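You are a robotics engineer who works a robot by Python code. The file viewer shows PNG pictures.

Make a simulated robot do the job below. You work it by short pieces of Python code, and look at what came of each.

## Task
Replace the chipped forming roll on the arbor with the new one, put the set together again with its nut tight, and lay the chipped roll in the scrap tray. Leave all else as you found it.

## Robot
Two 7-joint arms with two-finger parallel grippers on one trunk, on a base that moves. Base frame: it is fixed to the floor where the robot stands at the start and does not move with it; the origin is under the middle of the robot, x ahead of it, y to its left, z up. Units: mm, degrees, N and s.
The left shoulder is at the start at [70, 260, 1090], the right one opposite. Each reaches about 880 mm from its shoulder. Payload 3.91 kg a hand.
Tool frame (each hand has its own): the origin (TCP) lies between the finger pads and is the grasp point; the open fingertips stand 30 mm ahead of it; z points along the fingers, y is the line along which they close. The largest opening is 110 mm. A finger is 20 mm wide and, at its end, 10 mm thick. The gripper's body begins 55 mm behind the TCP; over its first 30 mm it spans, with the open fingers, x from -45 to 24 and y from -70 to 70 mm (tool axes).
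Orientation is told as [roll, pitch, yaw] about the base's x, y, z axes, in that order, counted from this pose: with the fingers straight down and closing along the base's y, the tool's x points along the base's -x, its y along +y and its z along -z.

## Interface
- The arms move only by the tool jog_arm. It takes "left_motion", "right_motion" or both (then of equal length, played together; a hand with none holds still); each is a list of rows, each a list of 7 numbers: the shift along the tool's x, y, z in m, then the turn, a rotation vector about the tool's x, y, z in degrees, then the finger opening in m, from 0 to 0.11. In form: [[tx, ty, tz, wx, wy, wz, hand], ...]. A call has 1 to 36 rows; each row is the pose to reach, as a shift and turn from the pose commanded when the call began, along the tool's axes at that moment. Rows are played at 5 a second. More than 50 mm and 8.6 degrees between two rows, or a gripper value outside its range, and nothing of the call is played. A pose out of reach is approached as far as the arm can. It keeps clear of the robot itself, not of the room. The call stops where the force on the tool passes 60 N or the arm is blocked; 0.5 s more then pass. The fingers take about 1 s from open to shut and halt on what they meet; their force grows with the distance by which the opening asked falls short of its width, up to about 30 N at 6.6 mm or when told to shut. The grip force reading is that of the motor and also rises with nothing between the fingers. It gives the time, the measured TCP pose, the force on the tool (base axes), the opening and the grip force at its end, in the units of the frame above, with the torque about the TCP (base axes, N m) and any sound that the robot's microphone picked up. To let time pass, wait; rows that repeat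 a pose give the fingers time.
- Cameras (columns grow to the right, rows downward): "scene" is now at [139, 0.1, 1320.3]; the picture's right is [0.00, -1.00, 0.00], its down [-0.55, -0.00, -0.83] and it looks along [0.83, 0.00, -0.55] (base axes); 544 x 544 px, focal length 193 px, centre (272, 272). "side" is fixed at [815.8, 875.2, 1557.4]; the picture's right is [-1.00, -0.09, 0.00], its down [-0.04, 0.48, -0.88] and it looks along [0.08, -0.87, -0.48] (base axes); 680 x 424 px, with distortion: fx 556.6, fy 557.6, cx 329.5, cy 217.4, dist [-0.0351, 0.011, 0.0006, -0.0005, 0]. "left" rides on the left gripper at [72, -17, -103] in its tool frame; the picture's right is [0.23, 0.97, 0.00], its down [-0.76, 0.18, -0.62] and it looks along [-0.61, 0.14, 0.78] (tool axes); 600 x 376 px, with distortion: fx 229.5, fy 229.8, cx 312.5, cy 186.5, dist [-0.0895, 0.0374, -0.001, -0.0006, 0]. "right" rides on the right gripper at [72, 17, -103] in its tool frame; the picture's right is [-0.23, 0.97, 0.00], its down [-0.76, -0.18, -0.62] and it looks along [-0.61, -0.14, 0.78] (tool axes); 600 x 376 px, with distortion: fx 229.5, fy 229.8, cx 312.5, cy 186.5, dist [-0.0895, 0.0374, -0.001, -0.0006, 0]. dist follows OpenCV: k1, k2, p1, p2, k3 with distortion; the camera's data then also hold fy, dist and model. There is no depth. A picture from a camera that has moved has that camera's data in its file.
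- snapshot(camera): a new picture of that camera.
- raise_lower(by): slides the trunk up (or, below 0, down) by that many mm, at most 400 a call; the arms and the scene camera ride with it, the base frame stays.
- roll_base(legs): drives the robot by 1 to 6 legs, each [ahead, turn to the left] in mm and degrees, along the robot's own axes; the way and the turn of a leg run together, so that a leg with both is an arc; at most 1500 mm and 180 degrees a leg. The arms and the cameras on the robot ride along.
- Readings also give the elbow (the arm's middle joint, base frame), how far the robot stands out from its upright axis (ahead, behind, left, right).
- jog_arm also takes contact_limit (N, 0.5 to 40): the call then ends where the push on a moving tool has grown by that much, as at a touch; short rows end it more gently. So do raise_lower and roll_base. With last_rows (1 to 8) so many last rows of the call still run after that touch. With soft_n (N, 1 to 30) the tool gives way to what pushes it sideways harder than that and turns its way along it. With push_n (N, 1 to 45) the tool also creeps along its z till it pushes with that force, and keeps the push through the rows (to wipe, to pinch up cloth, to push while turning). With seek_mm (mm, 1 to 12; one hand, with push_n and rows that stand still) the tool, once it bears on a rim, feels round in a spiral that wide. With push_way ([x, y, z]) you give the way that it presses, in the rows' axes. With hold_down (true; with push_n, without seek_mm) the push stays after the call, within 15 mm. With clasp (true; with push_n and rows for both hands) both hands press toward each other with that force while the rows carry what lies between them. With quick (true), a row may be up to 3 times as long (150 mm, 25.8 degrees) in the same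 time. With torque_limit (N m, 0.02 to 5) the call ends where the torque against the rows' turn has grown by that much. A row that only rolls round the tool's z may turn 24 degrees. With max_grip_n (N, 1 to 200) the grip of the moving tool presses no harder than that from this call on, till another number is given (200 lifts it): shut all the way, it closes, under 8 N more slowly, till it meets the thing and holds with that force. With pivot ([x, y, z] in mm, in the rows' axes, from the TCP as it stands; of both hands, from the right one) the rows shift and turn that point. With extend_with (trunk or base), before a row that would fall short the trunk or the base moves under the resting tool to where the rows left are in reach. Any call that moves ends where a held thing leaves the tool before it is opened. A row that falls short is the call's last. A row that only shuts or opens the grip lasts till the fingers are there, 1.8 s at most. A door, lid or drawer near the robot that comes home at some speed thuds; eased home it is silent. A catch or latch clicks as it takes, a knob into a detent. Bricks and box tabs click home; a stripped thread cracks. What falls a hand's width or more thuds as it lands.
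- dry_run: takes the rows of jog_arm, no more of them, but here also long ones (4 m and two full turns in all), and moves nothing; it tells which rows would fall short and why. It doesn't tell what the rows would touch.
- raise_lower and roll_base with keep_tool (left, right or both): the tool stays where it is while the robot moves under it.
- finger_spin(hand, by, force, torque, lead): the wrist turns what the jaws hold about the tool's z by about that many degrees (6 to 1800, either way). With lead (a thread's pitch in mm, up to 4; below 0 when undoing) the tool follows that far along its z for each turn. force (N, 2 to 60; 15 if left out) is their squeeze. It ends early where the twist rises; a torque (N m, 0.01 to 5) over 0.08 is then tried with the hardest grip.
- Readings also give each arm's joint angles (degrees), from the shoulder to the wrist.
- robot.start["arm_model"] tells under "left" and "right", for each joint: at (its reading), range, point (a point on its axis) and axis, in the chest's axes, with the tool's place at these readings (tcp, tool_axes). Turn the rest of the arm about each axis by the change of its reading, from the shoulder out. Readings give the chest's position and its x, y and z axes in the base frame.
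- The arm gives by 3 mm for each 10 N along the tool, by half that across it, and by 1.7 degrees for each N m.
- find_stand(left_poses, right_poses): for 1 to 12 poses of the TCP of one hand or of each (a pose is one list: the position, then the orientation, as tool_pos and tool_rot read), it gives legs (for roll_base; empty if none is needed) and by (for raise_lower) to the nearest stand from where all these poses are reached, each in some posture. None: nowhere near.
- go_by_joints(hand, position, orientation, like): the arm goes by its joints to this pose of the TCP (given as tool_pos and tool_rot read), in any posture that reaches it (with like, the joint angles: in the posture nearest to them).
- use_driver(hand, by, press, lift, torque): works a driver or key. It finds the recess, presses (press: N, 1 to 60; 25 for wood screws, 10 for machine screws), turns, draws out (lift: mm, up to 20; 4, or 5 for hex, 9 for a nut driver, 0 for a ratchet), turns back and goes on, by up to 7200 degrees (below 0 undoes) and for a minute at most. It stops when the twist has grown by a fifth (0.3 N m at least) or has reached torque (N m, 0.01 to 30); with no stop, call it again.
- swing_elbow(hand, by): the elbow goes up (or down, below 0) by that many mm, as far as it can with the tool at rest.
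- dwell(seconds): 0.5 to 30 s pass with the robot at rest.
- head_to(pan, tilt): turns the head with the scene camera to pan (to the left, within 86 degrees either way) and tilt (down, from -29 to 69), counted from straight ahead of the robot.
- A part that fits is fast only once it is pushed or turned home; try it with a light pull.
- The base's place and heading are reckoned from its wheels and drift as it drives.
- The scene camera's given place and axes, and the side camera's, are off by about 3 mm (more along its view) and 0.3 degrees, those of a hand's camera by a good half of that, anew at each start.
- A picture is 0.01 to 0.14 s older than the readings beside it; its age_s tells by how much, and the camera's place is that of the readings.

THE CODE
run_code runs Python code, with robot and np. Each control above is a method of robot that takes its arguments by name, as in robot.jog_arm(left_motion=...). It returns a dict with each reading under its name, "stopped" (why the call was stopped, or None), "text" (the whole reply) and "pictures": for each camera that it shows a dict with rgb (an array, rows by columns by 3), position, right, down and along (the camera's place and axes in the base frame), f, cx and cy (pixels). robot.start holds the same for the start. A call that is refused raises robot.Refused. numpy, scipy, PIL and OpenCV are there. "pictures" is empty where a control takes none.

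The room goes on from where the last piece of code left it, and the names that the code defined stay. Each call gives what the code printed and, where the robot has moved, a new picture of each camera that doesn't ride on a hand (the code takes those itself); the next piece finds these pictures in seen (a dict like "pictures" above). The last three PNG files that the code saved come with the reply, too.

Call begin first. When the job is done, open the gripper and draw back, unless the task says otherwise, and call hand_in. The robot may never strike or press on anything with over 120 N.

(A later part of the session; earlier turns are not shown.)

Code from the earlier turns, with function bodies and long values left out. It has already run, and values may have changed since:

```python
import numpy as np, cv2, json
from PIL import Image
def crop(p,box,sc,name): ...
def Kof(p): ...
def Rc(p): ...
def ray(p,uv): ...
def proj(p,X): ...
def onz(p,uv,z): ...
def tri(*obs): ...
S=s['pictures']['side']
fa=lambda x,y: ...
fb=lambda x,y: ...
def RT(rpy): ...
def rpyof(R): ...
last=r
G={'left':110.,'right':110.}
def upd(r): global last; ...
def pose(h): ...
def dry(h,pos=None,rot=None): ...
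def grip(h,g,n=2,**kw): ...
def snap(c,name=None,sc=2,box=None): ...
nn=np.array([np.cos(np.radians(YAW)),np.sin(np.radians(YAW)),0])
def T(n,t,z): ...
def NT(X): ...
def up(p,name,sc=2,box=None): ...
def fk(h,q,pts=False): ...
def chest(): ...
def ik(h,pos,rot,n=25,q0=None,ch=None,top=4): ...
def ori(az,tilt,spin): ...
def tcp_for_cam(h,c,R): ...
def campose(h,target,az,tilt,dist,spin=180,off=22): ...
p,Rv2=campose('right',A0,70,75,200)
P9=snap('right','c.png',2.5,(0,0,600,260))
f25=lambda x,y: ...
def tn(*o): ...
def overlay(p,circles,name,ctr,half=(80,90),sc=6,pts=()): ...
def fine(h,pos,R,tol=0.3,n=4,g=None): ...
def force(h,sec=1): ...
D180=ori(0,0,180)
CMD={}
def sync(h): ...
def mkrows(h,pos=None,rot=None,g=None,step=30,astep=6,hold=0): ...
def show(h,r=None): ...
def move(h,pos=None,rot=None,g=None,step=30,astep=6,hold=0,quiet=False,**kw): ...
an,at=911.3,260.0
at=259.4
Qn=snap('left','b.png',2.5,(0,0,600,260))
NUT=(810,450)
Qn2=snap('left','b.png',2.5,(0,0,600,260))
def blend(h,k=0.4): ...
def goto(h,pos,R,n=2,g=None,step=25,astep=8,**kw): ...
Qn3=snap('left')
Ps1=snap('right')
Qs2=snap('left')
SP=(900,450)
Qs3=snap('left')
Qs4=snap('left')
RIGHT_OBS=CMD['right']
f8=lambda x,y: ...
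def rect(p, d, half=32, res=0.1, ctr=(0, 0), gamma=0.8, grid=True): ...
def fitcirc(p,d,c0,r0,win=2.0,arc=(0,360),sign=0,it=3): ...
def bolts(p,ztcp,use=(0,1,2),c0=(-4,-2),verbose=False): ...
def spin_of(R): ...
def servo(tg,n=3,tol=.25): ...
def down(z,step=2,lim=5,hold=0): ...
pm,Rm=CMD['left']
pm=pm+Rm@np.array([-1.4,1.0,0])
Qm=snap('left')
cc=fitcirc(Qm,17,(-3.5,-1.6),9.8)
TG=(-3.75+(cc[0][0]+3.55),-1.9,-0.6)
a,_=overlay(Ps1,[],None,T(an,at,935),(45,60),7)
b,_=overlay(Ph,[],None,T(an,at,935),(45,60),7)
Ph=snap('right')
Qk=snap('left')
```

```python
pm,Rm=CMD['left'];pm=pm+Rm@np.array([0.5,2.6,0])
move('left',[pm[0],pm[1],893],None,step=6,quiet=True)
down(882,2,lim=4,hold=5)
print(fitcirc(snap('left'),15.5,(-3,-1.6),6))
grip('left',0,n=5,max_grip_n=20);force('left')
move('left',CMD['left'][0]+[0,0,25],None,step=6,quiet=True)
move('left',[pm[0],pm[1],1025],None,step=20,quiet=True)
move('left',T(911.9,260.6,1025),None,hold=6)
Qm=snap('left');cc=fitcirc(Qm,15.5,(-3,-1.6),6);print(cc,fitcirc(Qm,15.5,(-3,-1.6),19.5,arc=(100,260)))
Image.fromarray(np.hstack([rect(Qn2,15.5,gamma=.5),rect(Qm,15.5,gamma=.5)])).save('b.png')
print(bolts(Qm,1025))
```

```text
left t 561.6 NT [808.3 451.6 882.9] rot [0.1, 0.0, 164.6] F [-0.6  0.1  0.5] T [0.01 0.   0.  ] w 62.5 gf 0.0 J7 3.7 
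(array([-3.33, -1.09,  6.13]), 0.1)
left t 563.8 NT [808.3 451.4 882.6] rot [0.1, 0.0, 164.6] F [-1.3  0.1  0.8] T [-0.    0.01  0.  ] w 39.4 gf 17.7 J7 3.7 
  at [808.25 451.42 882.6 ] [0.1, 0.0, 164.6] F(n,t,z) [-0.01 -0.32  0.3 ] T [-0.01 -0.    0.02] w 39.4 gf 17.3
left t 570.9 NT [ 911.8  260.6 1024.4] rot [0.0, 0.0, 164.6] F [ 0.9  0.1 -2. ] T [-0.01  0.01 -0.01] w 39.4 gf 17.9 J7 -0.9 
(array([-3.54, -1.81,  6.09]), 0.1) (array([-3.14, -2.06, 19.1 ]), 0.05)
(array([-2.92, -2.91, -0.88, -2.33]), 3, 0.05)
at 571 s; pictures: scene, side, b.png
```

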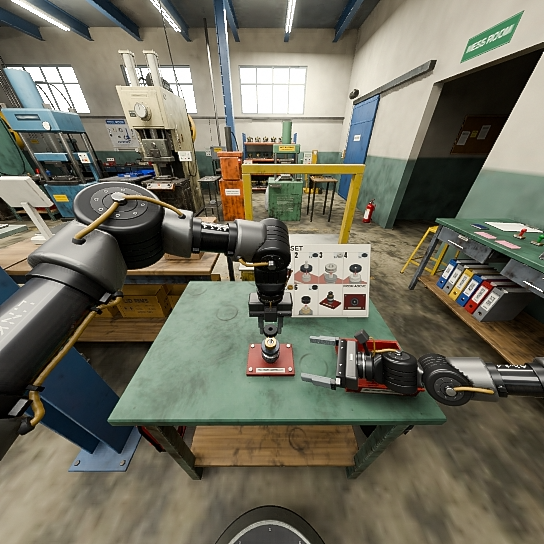

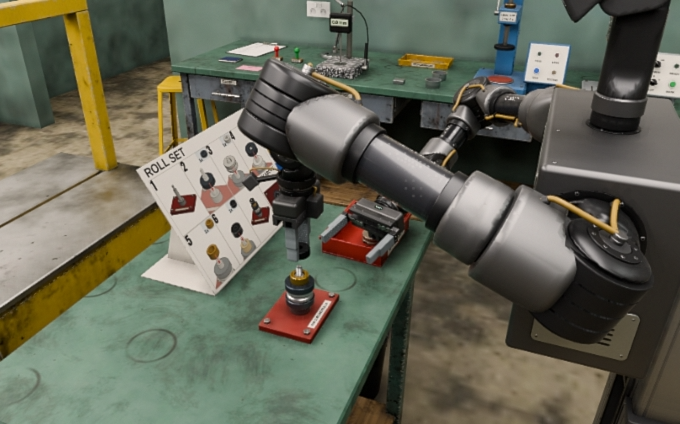

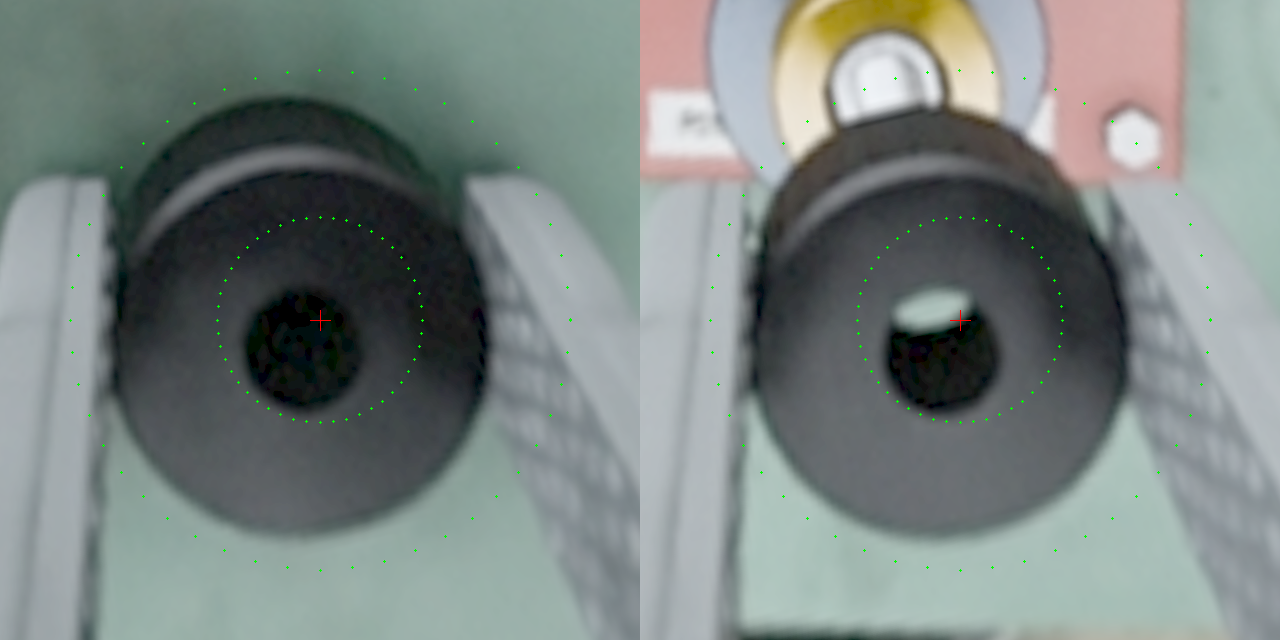

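```python
TG=(-3.9,-1.95,-0.6)
down(1005,4,hold=4);servo(TG,n=3,tol=.35)
Pa=snap('right')
down(980,.8,lim=4);force('left')
print(CMD['left'][0][2])
Ph=snap('right');a,_=overlay(Pa,[],None,T(an,at,955),(45,50),7);b,_=overlay(Ph,[],None,T(an,at,955),(45,50),7)
Image.fromarray(np.hstack([a,b])).save('a.png')
```

```text
left t 572.8 NT [ 910.9  261.4 1004.7] rot [0.1, 0.0, 164.6] F [-0.2  0.3 -1.9] T [-0.03  0.03  0.  ] w 39.4 gf 17.7 J7 -0.8 
servo [-3.19 -1.81 -0.9  -1.66] 3 0.12 err [ 0.71  0.14 -0.3 ] cmd [ 911.9  260.6 1005. ] 180.5
servo [-3.74 -2.18 -0.4  -1.93] 3 0.08 err [ 0.16 -0.23  0.2 ] cmd [ 912.61  260.47 1005.  ] 180.2
left t 579.4 NT [912.5 260.2 987.3] rot [0.1, 0.0, 163.9] F [ 1.8  0.5 -0.3] T [ 0.02 -0.03 -0.03] w 39.4 gf 17.7 J7 -1.4 STOP
   > stopped in row 23 (left hand): the force on the tool changed by as much as was asked; the commanded pose now lies on the row's line, as far along as the tool got
  at [912.53 260.22 987.3 ] [0.1, 0.0, 163.9] F(n,t,z) [ 2.83 -0.43 -0.9 ] T [-0.01 -0.04  0.01] w 39.4 gf 17.7
987.3
at 580 s; pictures: scene, side, a.png
```

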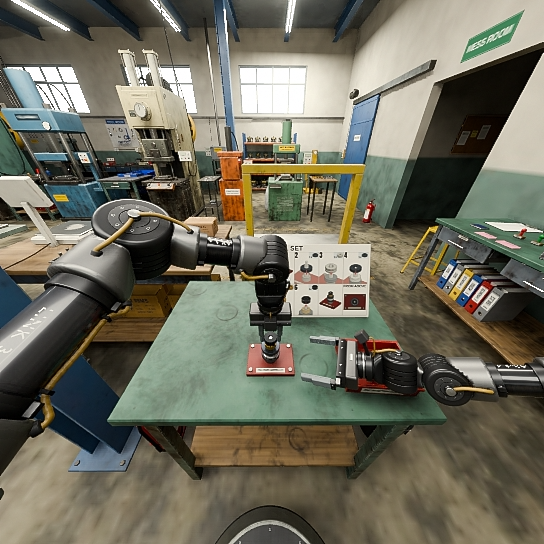

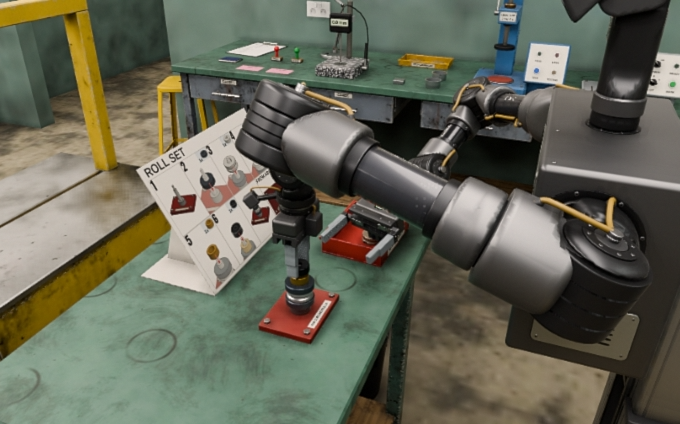

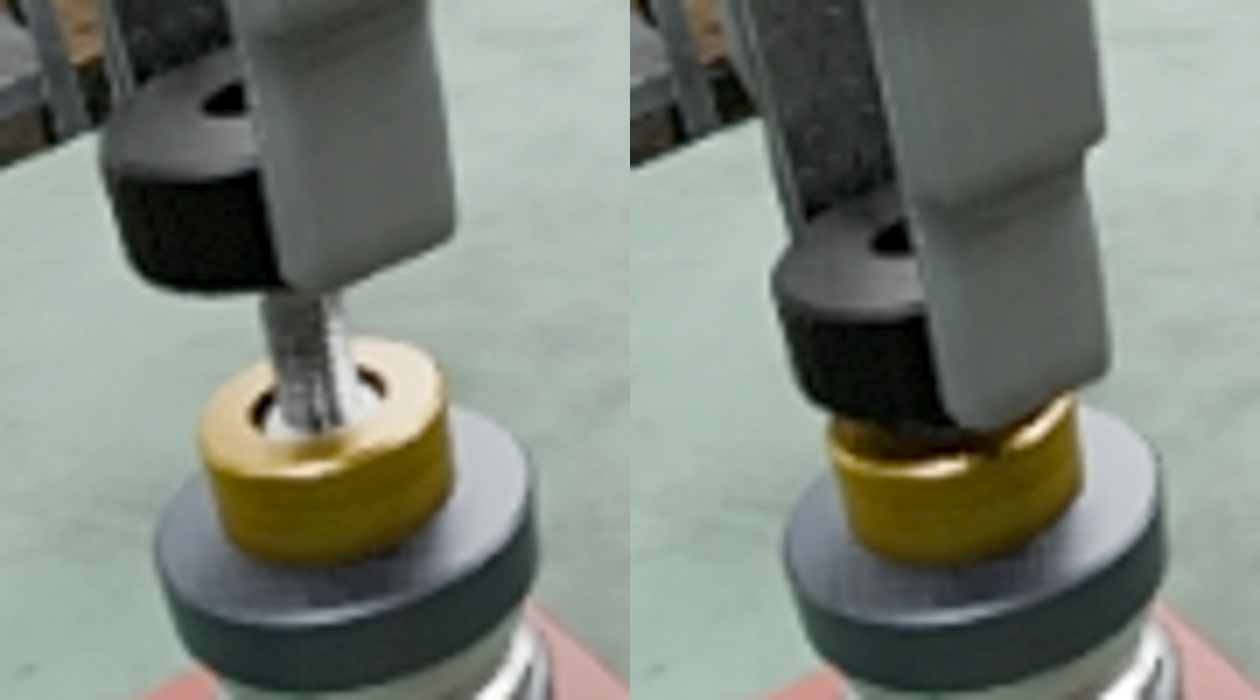

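```python
pm,Rm=CMD['left'];move('left',pm+nn*0.4+[0,0,-1.0],None,hold=4);force('left')
NUTXY=CMD['left'][0][:2].copy()
r=upd(robot.finger_spin(hand='left',by=360,force=15,lead=1.75));show('left')
Pb=snap('right');a,_=overlay(Ph,[],None,T(an,at,955),(45,50),7);b,_=overlay(Pb,[],None,T(an,at,955),(45,50),7)
Image.fromarray(np.hstack([a,b])).save('a.png')
```

```text
left t 581.5 NT [912.5 260.2 987.3] rot [0.1, 0.0, 163.9] F [ 2.9 -1.3  0.6] T [ 0.01 -0.03  0.01] w 39.4 gf 18.2 J7 -1.4 
  at [912.53 260.22 987.3 ] [0.1, 0.0, 163.9] F(n,t,z) [ 1.79 -1.87  0.5 ] T [ 0.03 -0.02  0.04] w 39.4 gf 18.1
left t 609.5 NT [912.1 260.6 986.2] rot [-0.1, -0.1, 163.9] F [-0.6  0.4 -0.3] T [0.05 0.02 0.01] w 60.5 gf 0.0 J7 -4.9 
   > fingers rolled: 360.0
   > strokes: 4
at 610 s; pictures: scene, side, a.png
```

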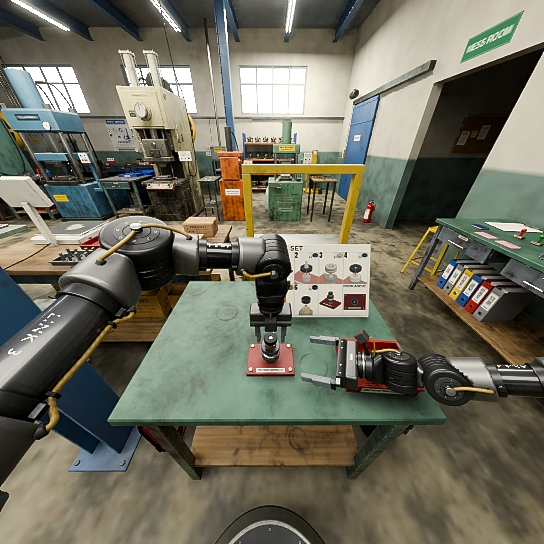

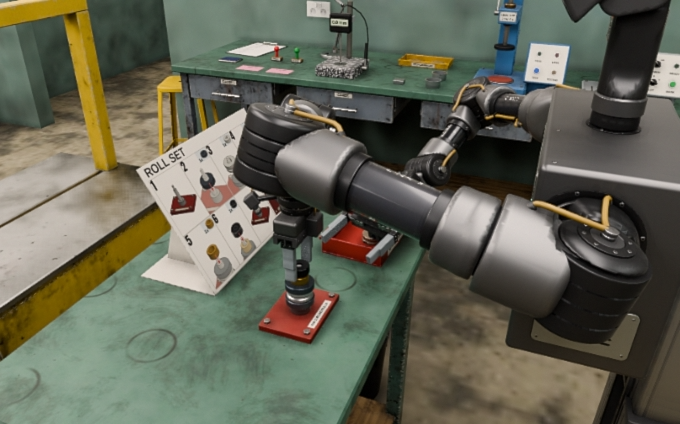

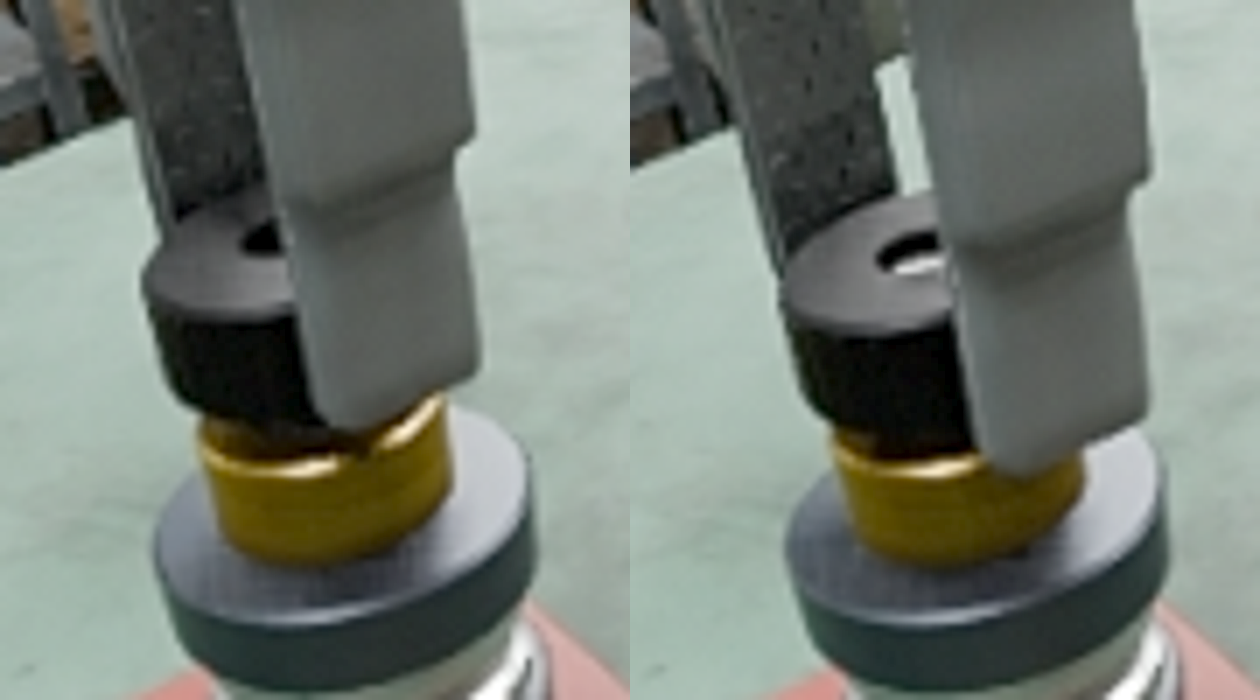

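```python
tot=360
for k in range(3):
    r=upd(robot.finger_spin(hand='left',by=900,force=15,lead=1.75));show('left')
    tot+=r['fingers rolled'];print(tot)
    if r['stopped'] or tot>2000: break
Pb=snap('right');overlay(Pb,[],'a.png',T(an,at,945),(45,50),9);
```

```text
left t 669.8 NT [911.4 259.8 981.9] rot [-0.9, 0.1, 163.6] F [-0.4 -0.5  0.5] T [-0.03 -0.02 -0.04] w 61.0 gf 0.1 J7 -7.5 
   > fingers rolled: 900.0
   > strokes: 7
1260.0
left t 702.7 NT [911.8 260.6 980.2] rot [-0.2, 0.0, 155.0] F [ 0.   0.2 -0.3] T [-0.01 -0.03  0.01] w 60.4 gf 0.1 J7 -15.9 STOP
   > fingers rolled: 248.0
   > strokes: 5
   > stopped: it turns too hard, or the strokes slip, at about 0.51 N m
1508.0
at 703 s; pictures: scene, side, a.png
```

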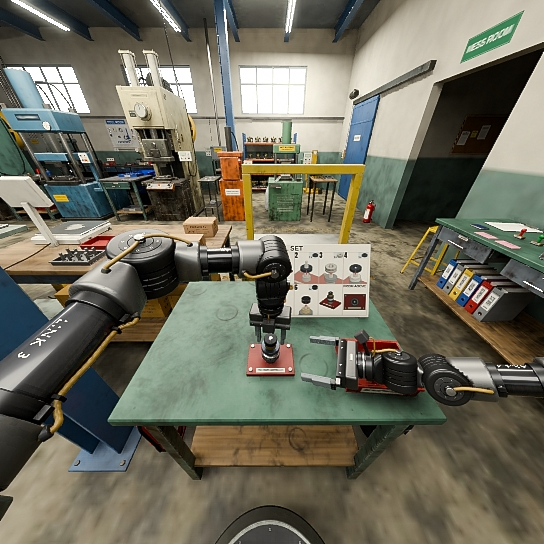

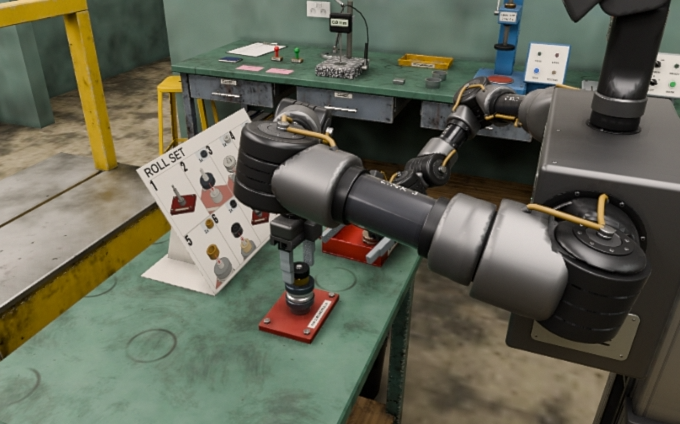

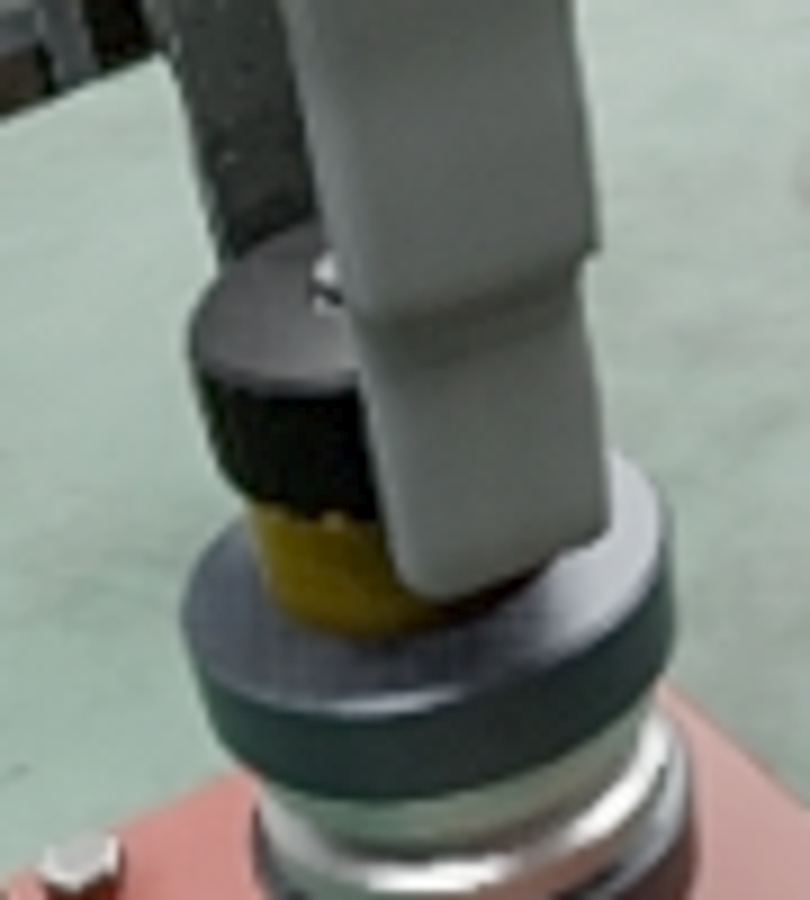

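```python
upd(robot.dwell(seconds=1));sync('left');G['left']=60
LN=CMD['left']
down(1040,10,lim=6)
print(P9['position'],NT(P9['position']))
move('right',T(862,190,955),Rv2,step=10,hold=6)
Pf=snap('right')
ctr=T(911.6,260.8,930)
cs=[(T(911.6,260.8,z),r_) for z,r_ in [(966,5),(964,20),(948,20),(932,28),(918,28),(898,28)]]
a,_=overlay(P9,[],None,ctr,(45,62),7);b,_=overlay(Pf,[],None,ctr,(45,62),7)
Image.fromarray(np.hstack([a,b])).save('a.png')
a,_=overlay(P9,[],None,T(911.6,260.8,955),(35,30),10);b,_=overlay(Pf,[],None,T(911.6,260.8,955),(35,30),10)
Image.fromarray(np.hstack([a,b])).save('b.png')
```

```text
left t 706.6 NT [ 911.5  262.1 1039.2] rot [-0.2, 0.1, 155.0] F [ 0.4 -0.3 -0.9] T [ 0.02 -0.02  0.02] w 60.4 gf 0.1 J7 -12.6 
[ 847.9 -131.2 1053.1] [ 850.84  110.57 1053.1 ]
right t 709.0 NT [861.4 188.8 955. ] rot [0.5, 74.9, -126.1] F [0.1 0.  0.5] T [ 0.02 -0.03  0.02] w 110.1 gf 0.1 J7 -116.9
at 709 s; pictures: scene, side, a.png, b.png
```

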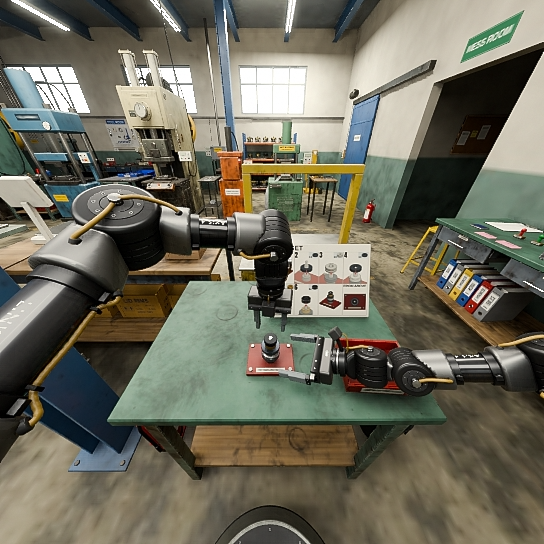

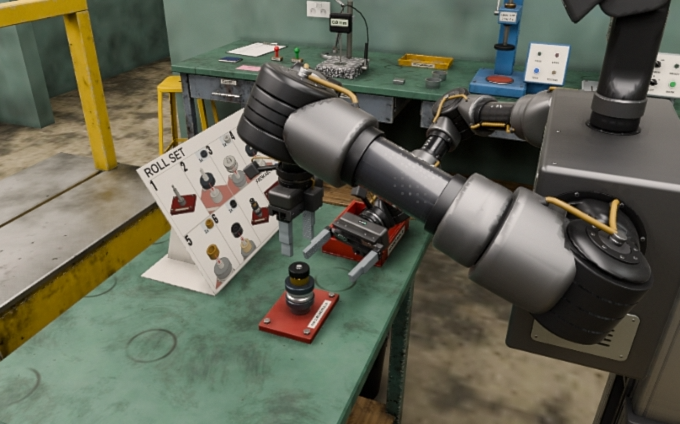

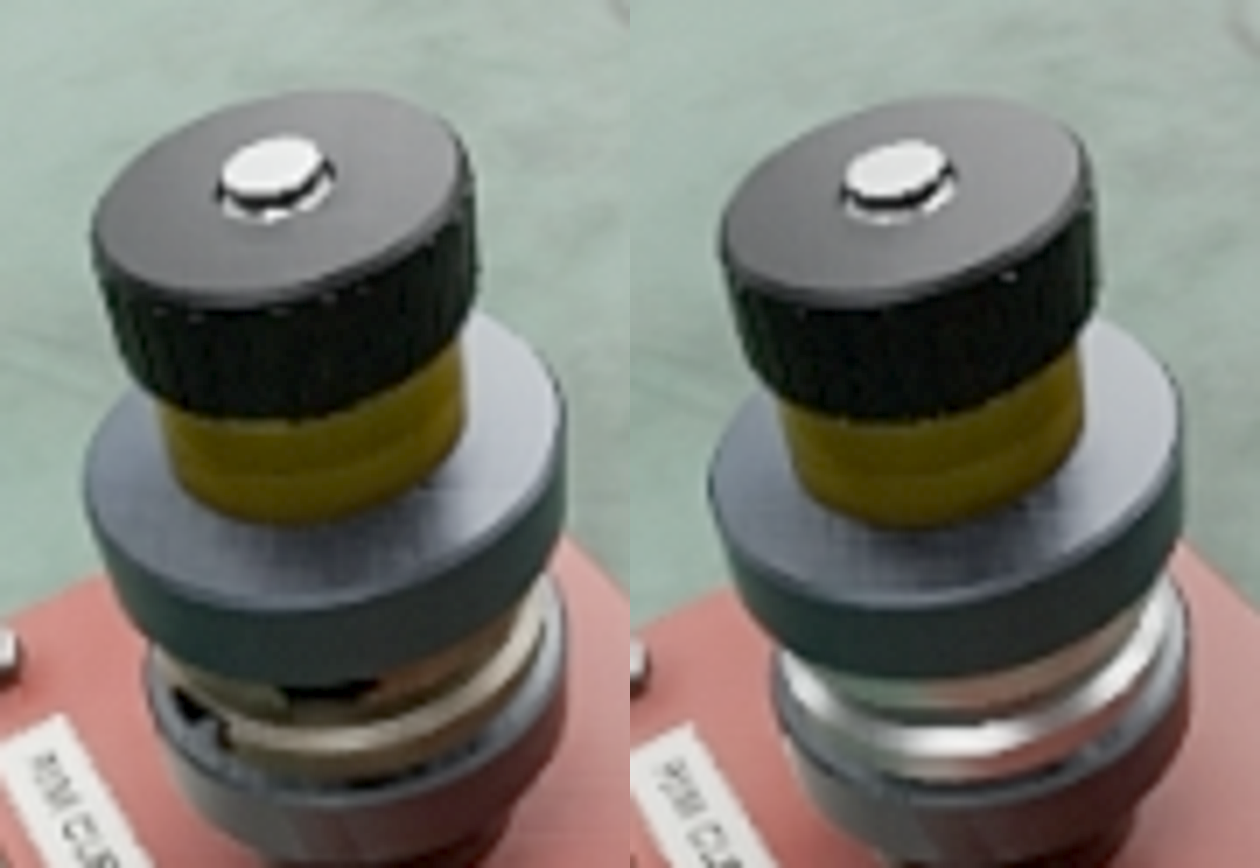

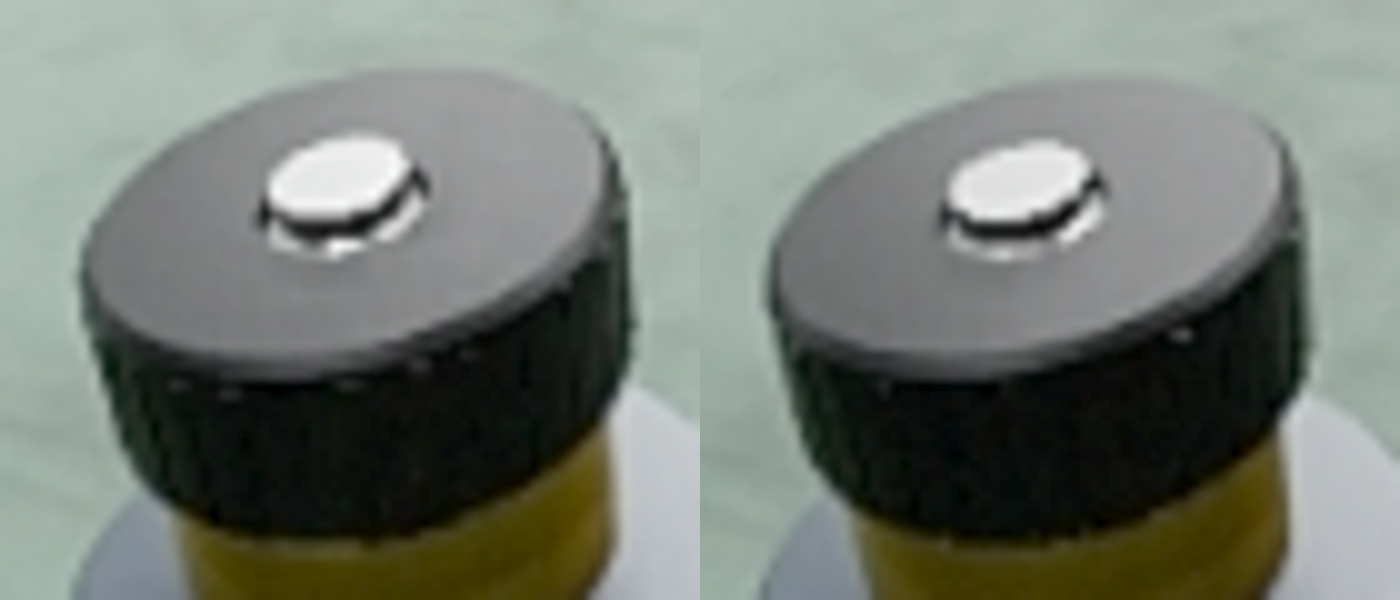

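```python
move('right',*RIGHT_OBS,step=15,quiet=True)
move('left',[NUTXY[0],NUTXY[1],1010],ori(0,0,185),hold=3,quiet=True)
servo((-3.4,-1.9,-5.5),n=2,tol=.4) if False else None
move('left',T(912,260.4,979.5),None,step=5,hold=5,contact_limit=5)
grip('left',0,n=5,max_grip_n=200)
force('left')
sp=185
for k in range(14):
    sp-=0.5
    r=move('left',None,ori(0,0,sp),hold=3)
    if abs(r['left_ft_torque'][2])>0.62 or r['stopped']: break
```

```text
left t 714.2 NT [912.3 260.5 979.5] rot [0.1, -0.2, 169.0] F [-0.3 -0.6  0. ] T [-0.01  0.01 -0.02] w 60.4 gf 0.1 J7 3.6 
left t 716.0 NT [912.6 261.  979.4] rot [0.0, -0.3, 169.0] F [-0.7  1.1 -0.3] T [-0.15 -0.11 -0.05] w 39.2 gf 30.6 J7 3.5 
  at [912.63 260.98 979.4 ] [0.0, -0.3, 169.0] F(n,t,z) [-0.47  0.9   0.6 ] T [-0.22 -0.15  0.02] w 39.2 gf 30.2
left t 717.8 NT [912.5 260.9 979.4] rot [0.1, 0.1, 168.8] F [-1.3  1.   0.2] T [-0.25 -0.08  0.19] w 39.2 gf 30.1 J7 3.4 
left t 718.7 NT [912.5 260.9 979.4] rot [0.0, -0.1, 168.6] F [-2.4  1.4  0.3] T [-0.24  0.06  0.21] w 39.2 gf 29.8 J7 3.1 
left t 719.6 NT [912.6 261.  979.4] rot [0.0, 0.0, 168.0] F [-2.2  0.5  0.3] T [-0.13  0.02  0.3 ] w 39.2 gf 30.0 J7 2.6 
left t 720.5 NT [911.7 260.9 978.9] rot [0.1, -0.2, 167.4] F [-1.6  0.8 -0.2] T [-0.18  0.02  0.32] w 39.2 gf 29.9 J7 2.0 
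left t 721.9 NT [911.8 260.9 978.9] rot [-0.1, -0.1, 166.6] F [-1.4  1.1 -1.6] T [-0.23  0.03  0.22] w 39.2 gf 29.9 J7 1.2 
left t 722.8 NT [911.8 260.9 978.9] rot [0.0, -0.1, 166.5] F [-2.   0.9 -1.3] T [-0.24 -0.08  0.06] w 39.2 gf 29.8 J7 1.0 
left t 723.7 NT [911.9 260.9 979. ] rot [-0.2, -0.3, 166.0] F [-1.8  0.7 -1.3] T [0.09 0.04 0.32] w 39.2 gf 29.6 J7 0.5 
left t 724.6 NT [911.8 260.9 979. ] rot [-0.1, 0.2, 165.3] F [-1.8  1.  -2.7] T [-0.08 -0.06  0.25] w 39.2 gf 29.9 J7 0.2 
left t 725.5 NT [911.8 260.9 979. ] rot [0.0, 0.1, 165.1] F [ 0.8  1.5 -0.8] T [-0.18 -0.12  0.15] w 39.2 gf 29.7 J7 0.1 
left t 726.4 NT [911.6 260.8 979.1] rot [0.0, 0.2, 164.5] F [-0.3  0.9 -2.2] T [0.03 0.03 0.29] w 39.2 gf 29.7 J7 -0.4 
left t 727.3 NT [911.7 260.8 979.1] rot [-0.2, 0.2, 163.9] F [-0.8  1.2 -3. ] T [0.15 0.08 0.32] w 39.2 gf 29.3 J7 -1.1 
left t 728.2 NT [912.  260.8 979.1] rot [-0.1, 0.0, 163.2] F [-1.3  0.7 -2.2] T [0.06 0.06 0.27] w 39.2 gf 29.0 J7 -1.8 
left t 729.1 NT [912.  260.8 979.1] rot [-0.1, -0.1, 163.0] F [-1.8  0.4 -2.3] T [-0.03 -0.06  0.16] w 39.2 gf 29.6 J7 -2.1 
left t 730.0 NT [912.1 260.7 979.2] rot [-0.1, -0.1, 162.5] F [-1.7  0.7 -2.2] T [-0.13 -0.07  0.2 ] w 39.1 gf 30.1 J7 -2.8
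at 730 s; pictures: scene, side
```

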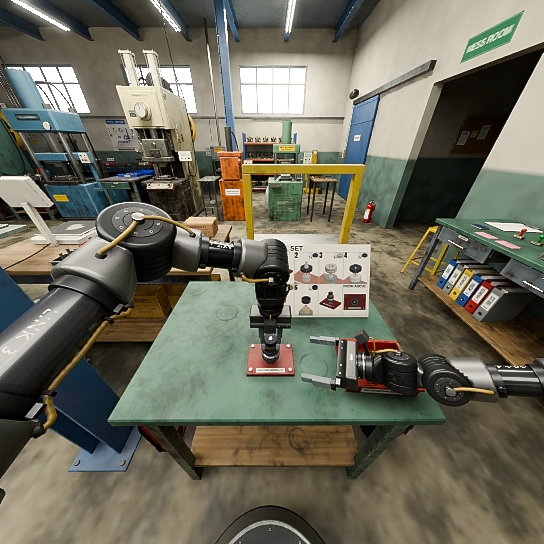

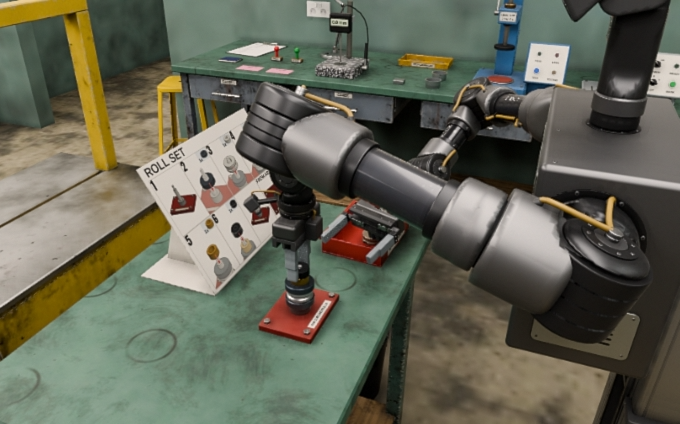

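```python
Qt0=snap('left')
r=move('left',None,ori(0,0,sp-30),astep=1.0,torque_limit=0.45)
force('left')
Qt1=snap('left')
print(spin_of(pose('left')[1]))
Image.fromarray(np.hstack([rect(Qt0,15.5,gamma=.45,grid=False),rect(Qt1,15.5,gamma=.45,grid=False)])).save('b.png')
```

```text
left t 737.8 NT [912.6 260.9 979. ] rot [0.0, -0.3, 135.9] F [-0.2  0.6  0.9] T [ 0.43 -0.18  0.08] w 38.1 gf 27.5 J7 -27.0 STOP
   > stopped in row 28 (left hand): the torque grew by the amount asked; the commanded pose is now the measured one
  at [912.56 260.85 979.  ] [0.0, -0.3, 135.9] F(n,t,z) [-0.52  0.37 -0.4 ] T [ 0.11 -0.06  0.12] w 38.1 gf 26.9
152.1
at 739 s; pictures: scene, side, b.png
```

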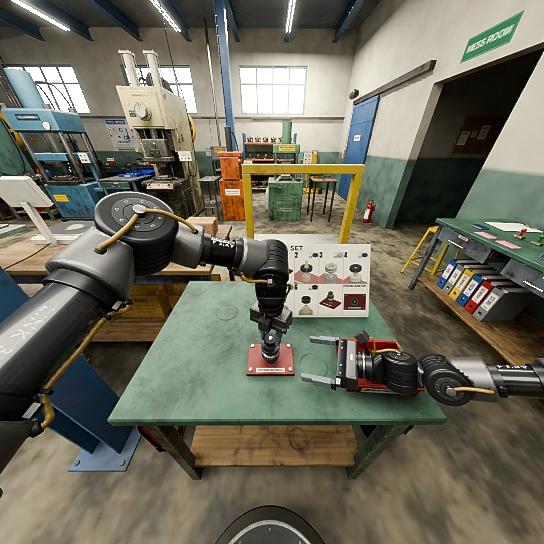

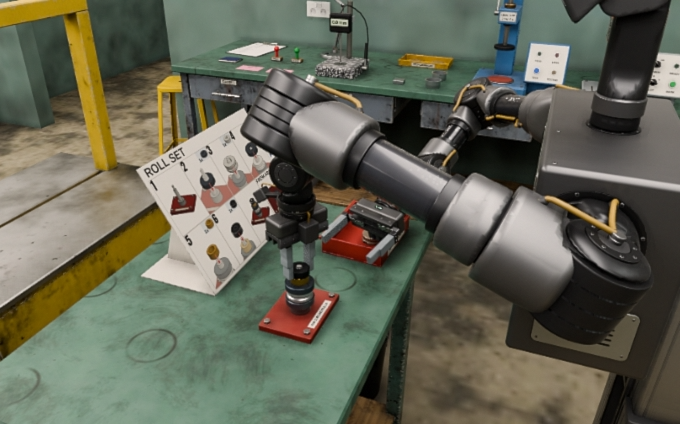

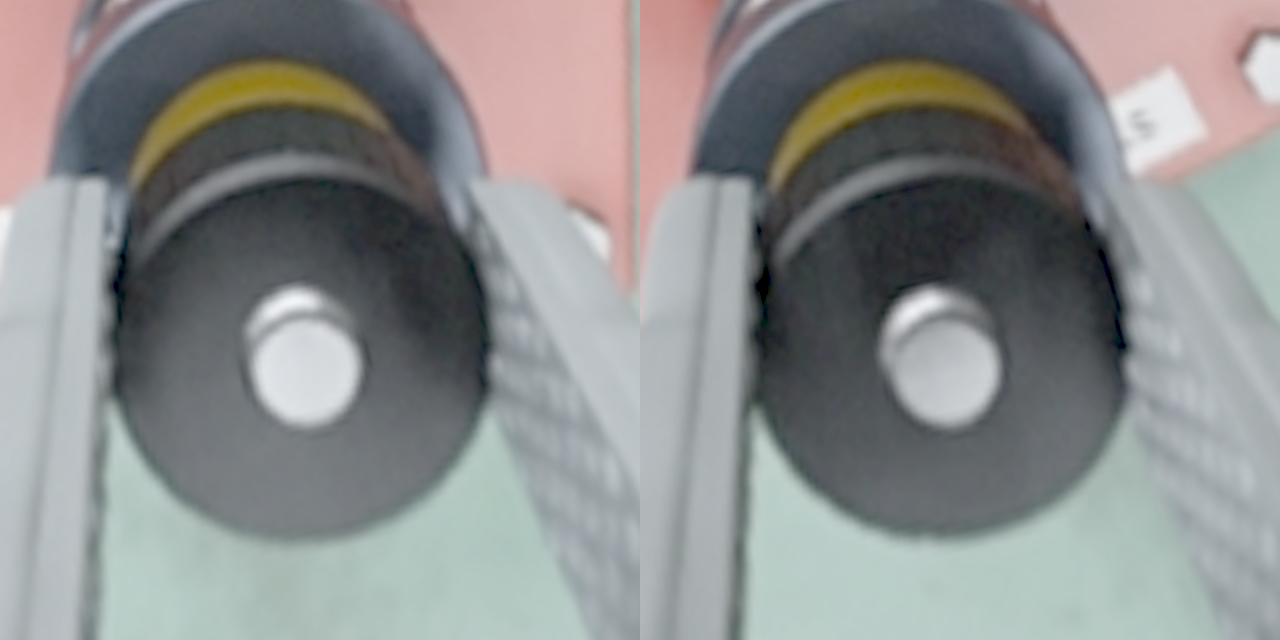

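```python
grip('left',60,n=4)
move('left',T(912,260.6,979.3),ori(0,0,200),astep=8,hold=5)
r=upd(robot.finger_spin(hand='left',by=120,force=30,torque=0.7,lead=1.75));show('left')
Pb=snap('right');overlay(Pb,[],'a.png',T(an,at,945),(45,50),9);
```

```text
left t 740.1 NT [912.6 260.6 978.8] rot [-0.1, -0.3, 135.9] F [ 0.   0.9 -0.4] T [-0.04 -0.01  0.  ] w 60.3 gf 0.0 J7 -27.0 
left t 742.8 NT [911.7 259.2 978.9] rot [-0.2, -0.2, -176.1] F [ 0.2 -1.1 -0.3] T [-0.    0.01 -0.01] w 60.3 gf 0.0 J7 17.3 
left t 754.8 NT [912.8 260.7 979. ] rot [0.0, -0.2, 155.4] F [-0.4  0.6  0.8] T [0.01 0.   0.01] w 60.3 gf 0.1 J7 -9.9 STOP
   > fingers rolled: 20.0
   > strokes: 2
   > stopped: the twist at the wrist rose to the torque asked for
at 755 s; pictures: scene, side, a.png
```

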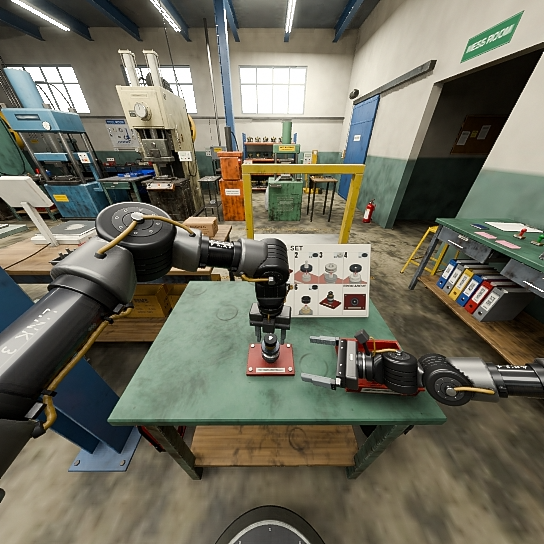

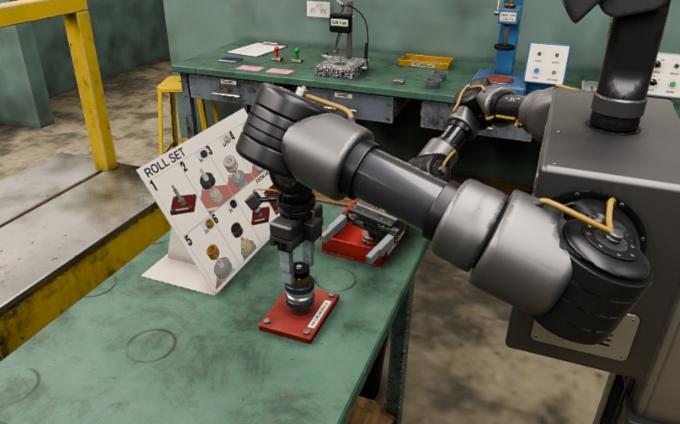

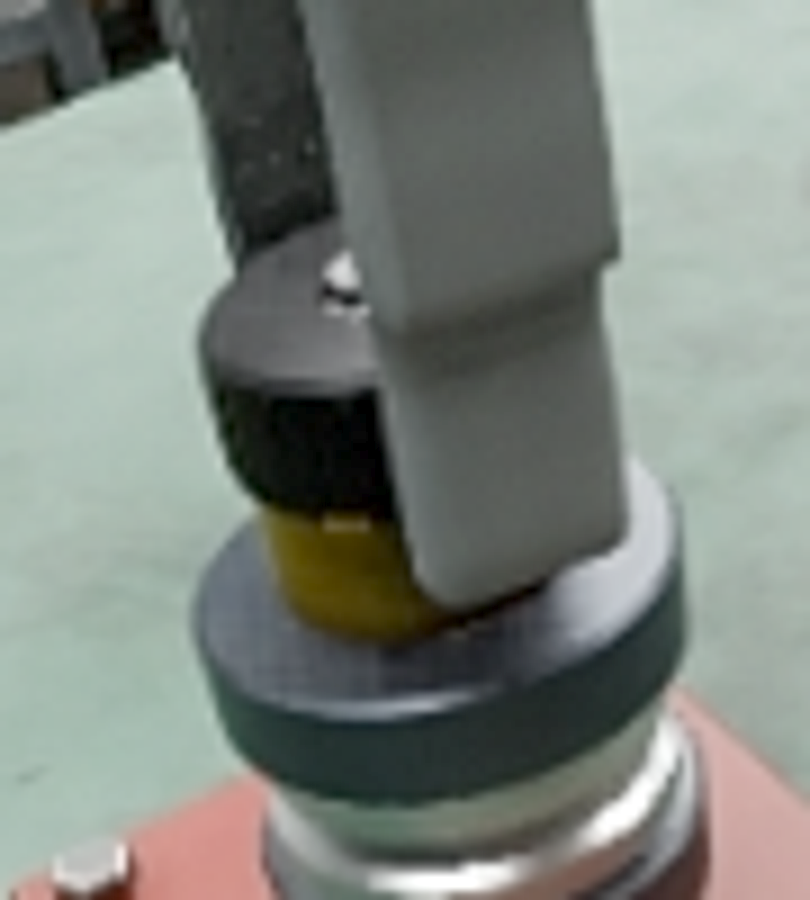

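```python
upd(robot.dwell(seconds=1));sync('left');G['left']=60
down(1060,10,lim=6)
move('left',T(820,500,1130),D180,g=110,hold=1)
move('right',T(862,190,957),Rv2,step=12,hold=5)
Pf=snap('right')
ctr=T(911.6,260.8,925)
a,_=overlay(P9,[],None,ctr,(45,68),7);b,_=overlay(Pf,[],None,ctr,(45,68),7)
Image.fromarray(np.hstack([a,b])).save('a.png')
move('right',T(850,130,1010),Rv2,step=15,quiet=True)
move('right',T(860,80,1170),Rv2,hold=2)
Sf=snap('side');Cf=snap('scene')
a=np.array(Image.fromarray(np.asarray(S['rgb']).astype(np.uint8)).crop((80,90,440,420)).resize((720,660),Image.BICUBIC))
b=np.array(Image.fromarray(np.asarray(Sf['rgb']).astype(np.uint8)).crop((80,90,440,420)).resize((720,660),Image.BICUBIC))
Image.fromarray(np.hstack([a,b])).save('b.png')
```

```text
left t 759.3 NT [ 911.8  260.4 1060.2] rot [0.0, -0.2, 155.4] F [-0.1  0.5 -0.1] T [-0.01  0.03  0.01] w 60.3 gf 0.1 J7 -9.9 
left t 761.8 NT [ 821.2  500.4 1129.1] rot [0.1, 0.1, 163.3] F [0.1 0.5 0.9] T [0.01 0.02 0.01] w 110.0 gf 0.1 J7 -2.5 
right t 763.9 NT [861.1 188.8 958.8] rot [0.3, 74.9, -126.2] F [ 0.5 -0.4 -0.1] T [0.   0.   0.02] w 110.1 gf 0.1 J7 -116.8 
right t 767.4 NT [ 857.6   79.4 1170.6] rot [0.3, 74.9, -126.3] F [-0.2  0.3  0.6] T [-0.02  0.    0.04] w 110.1 gf 0.2 J7 -91.0
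at 767 s; pictures: scene, side, a.png, b.png
```

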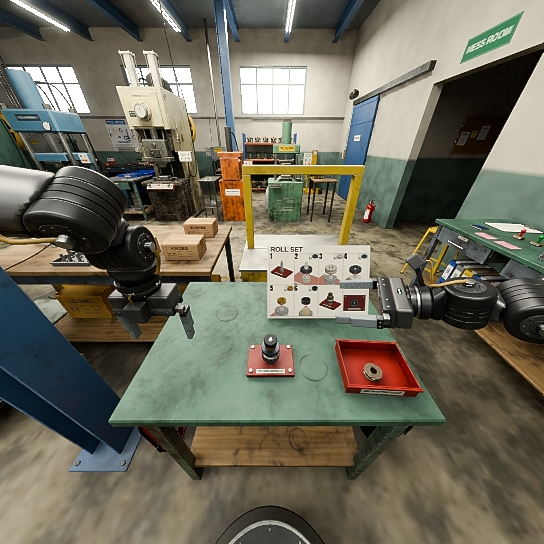

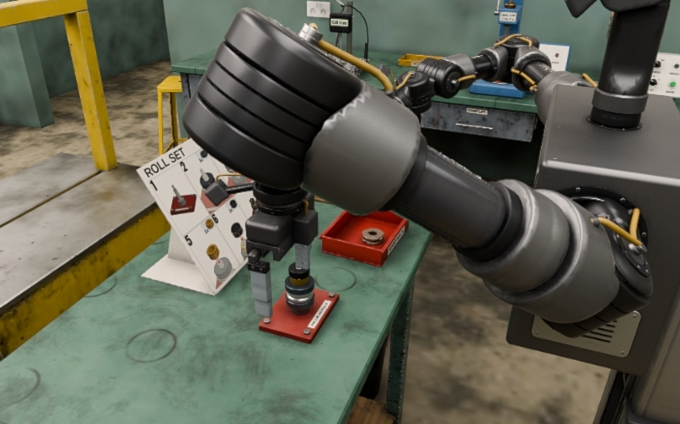

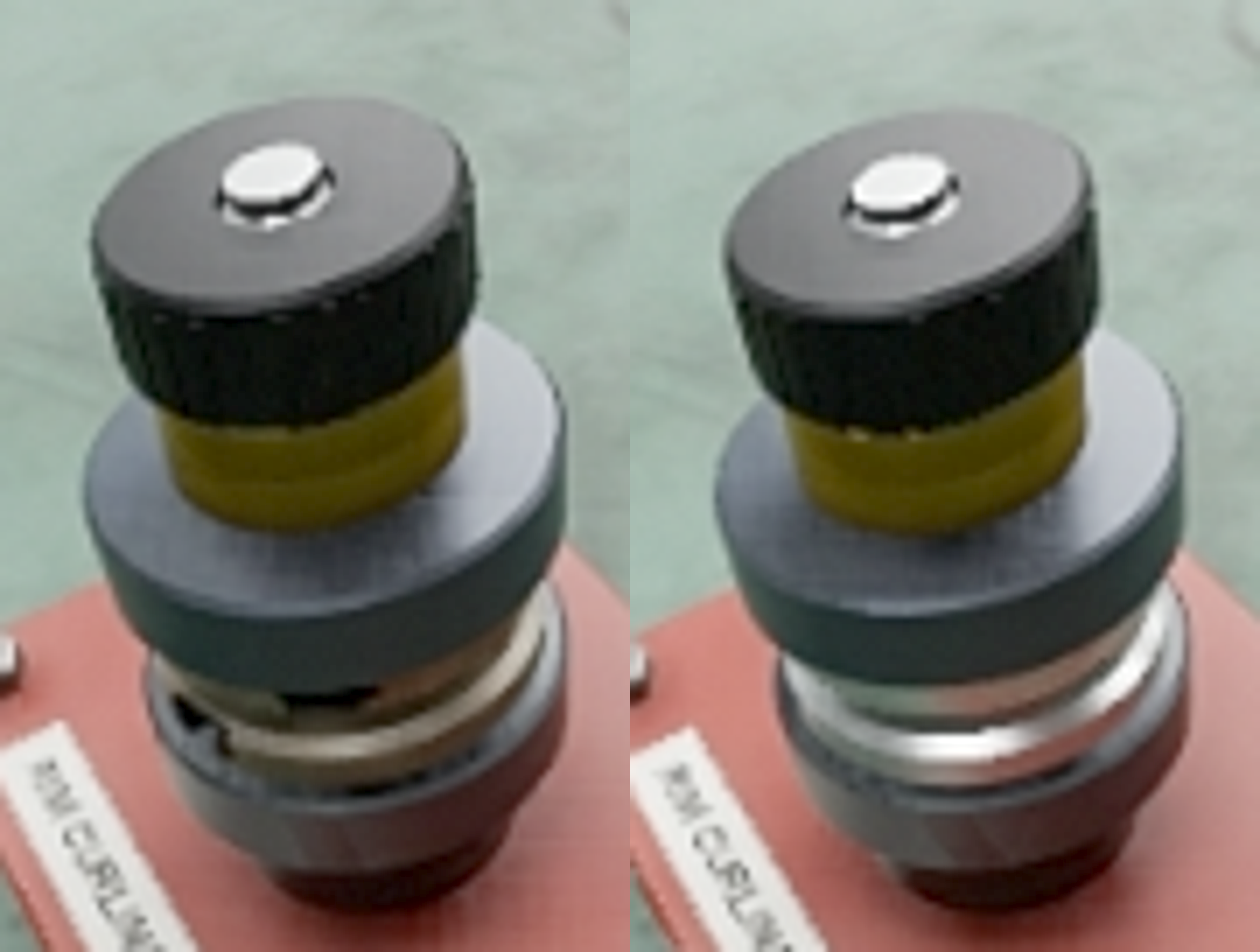

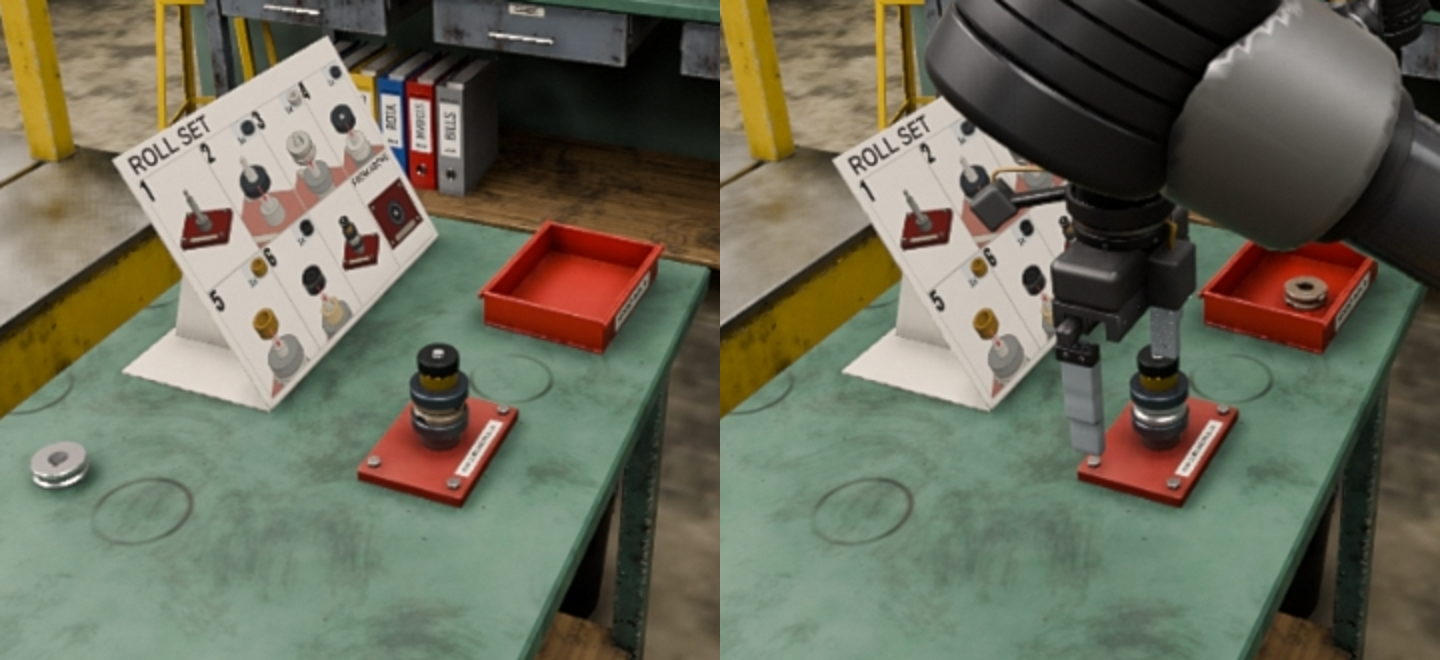

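Request:
hand_in()

```text
Handed in.
```

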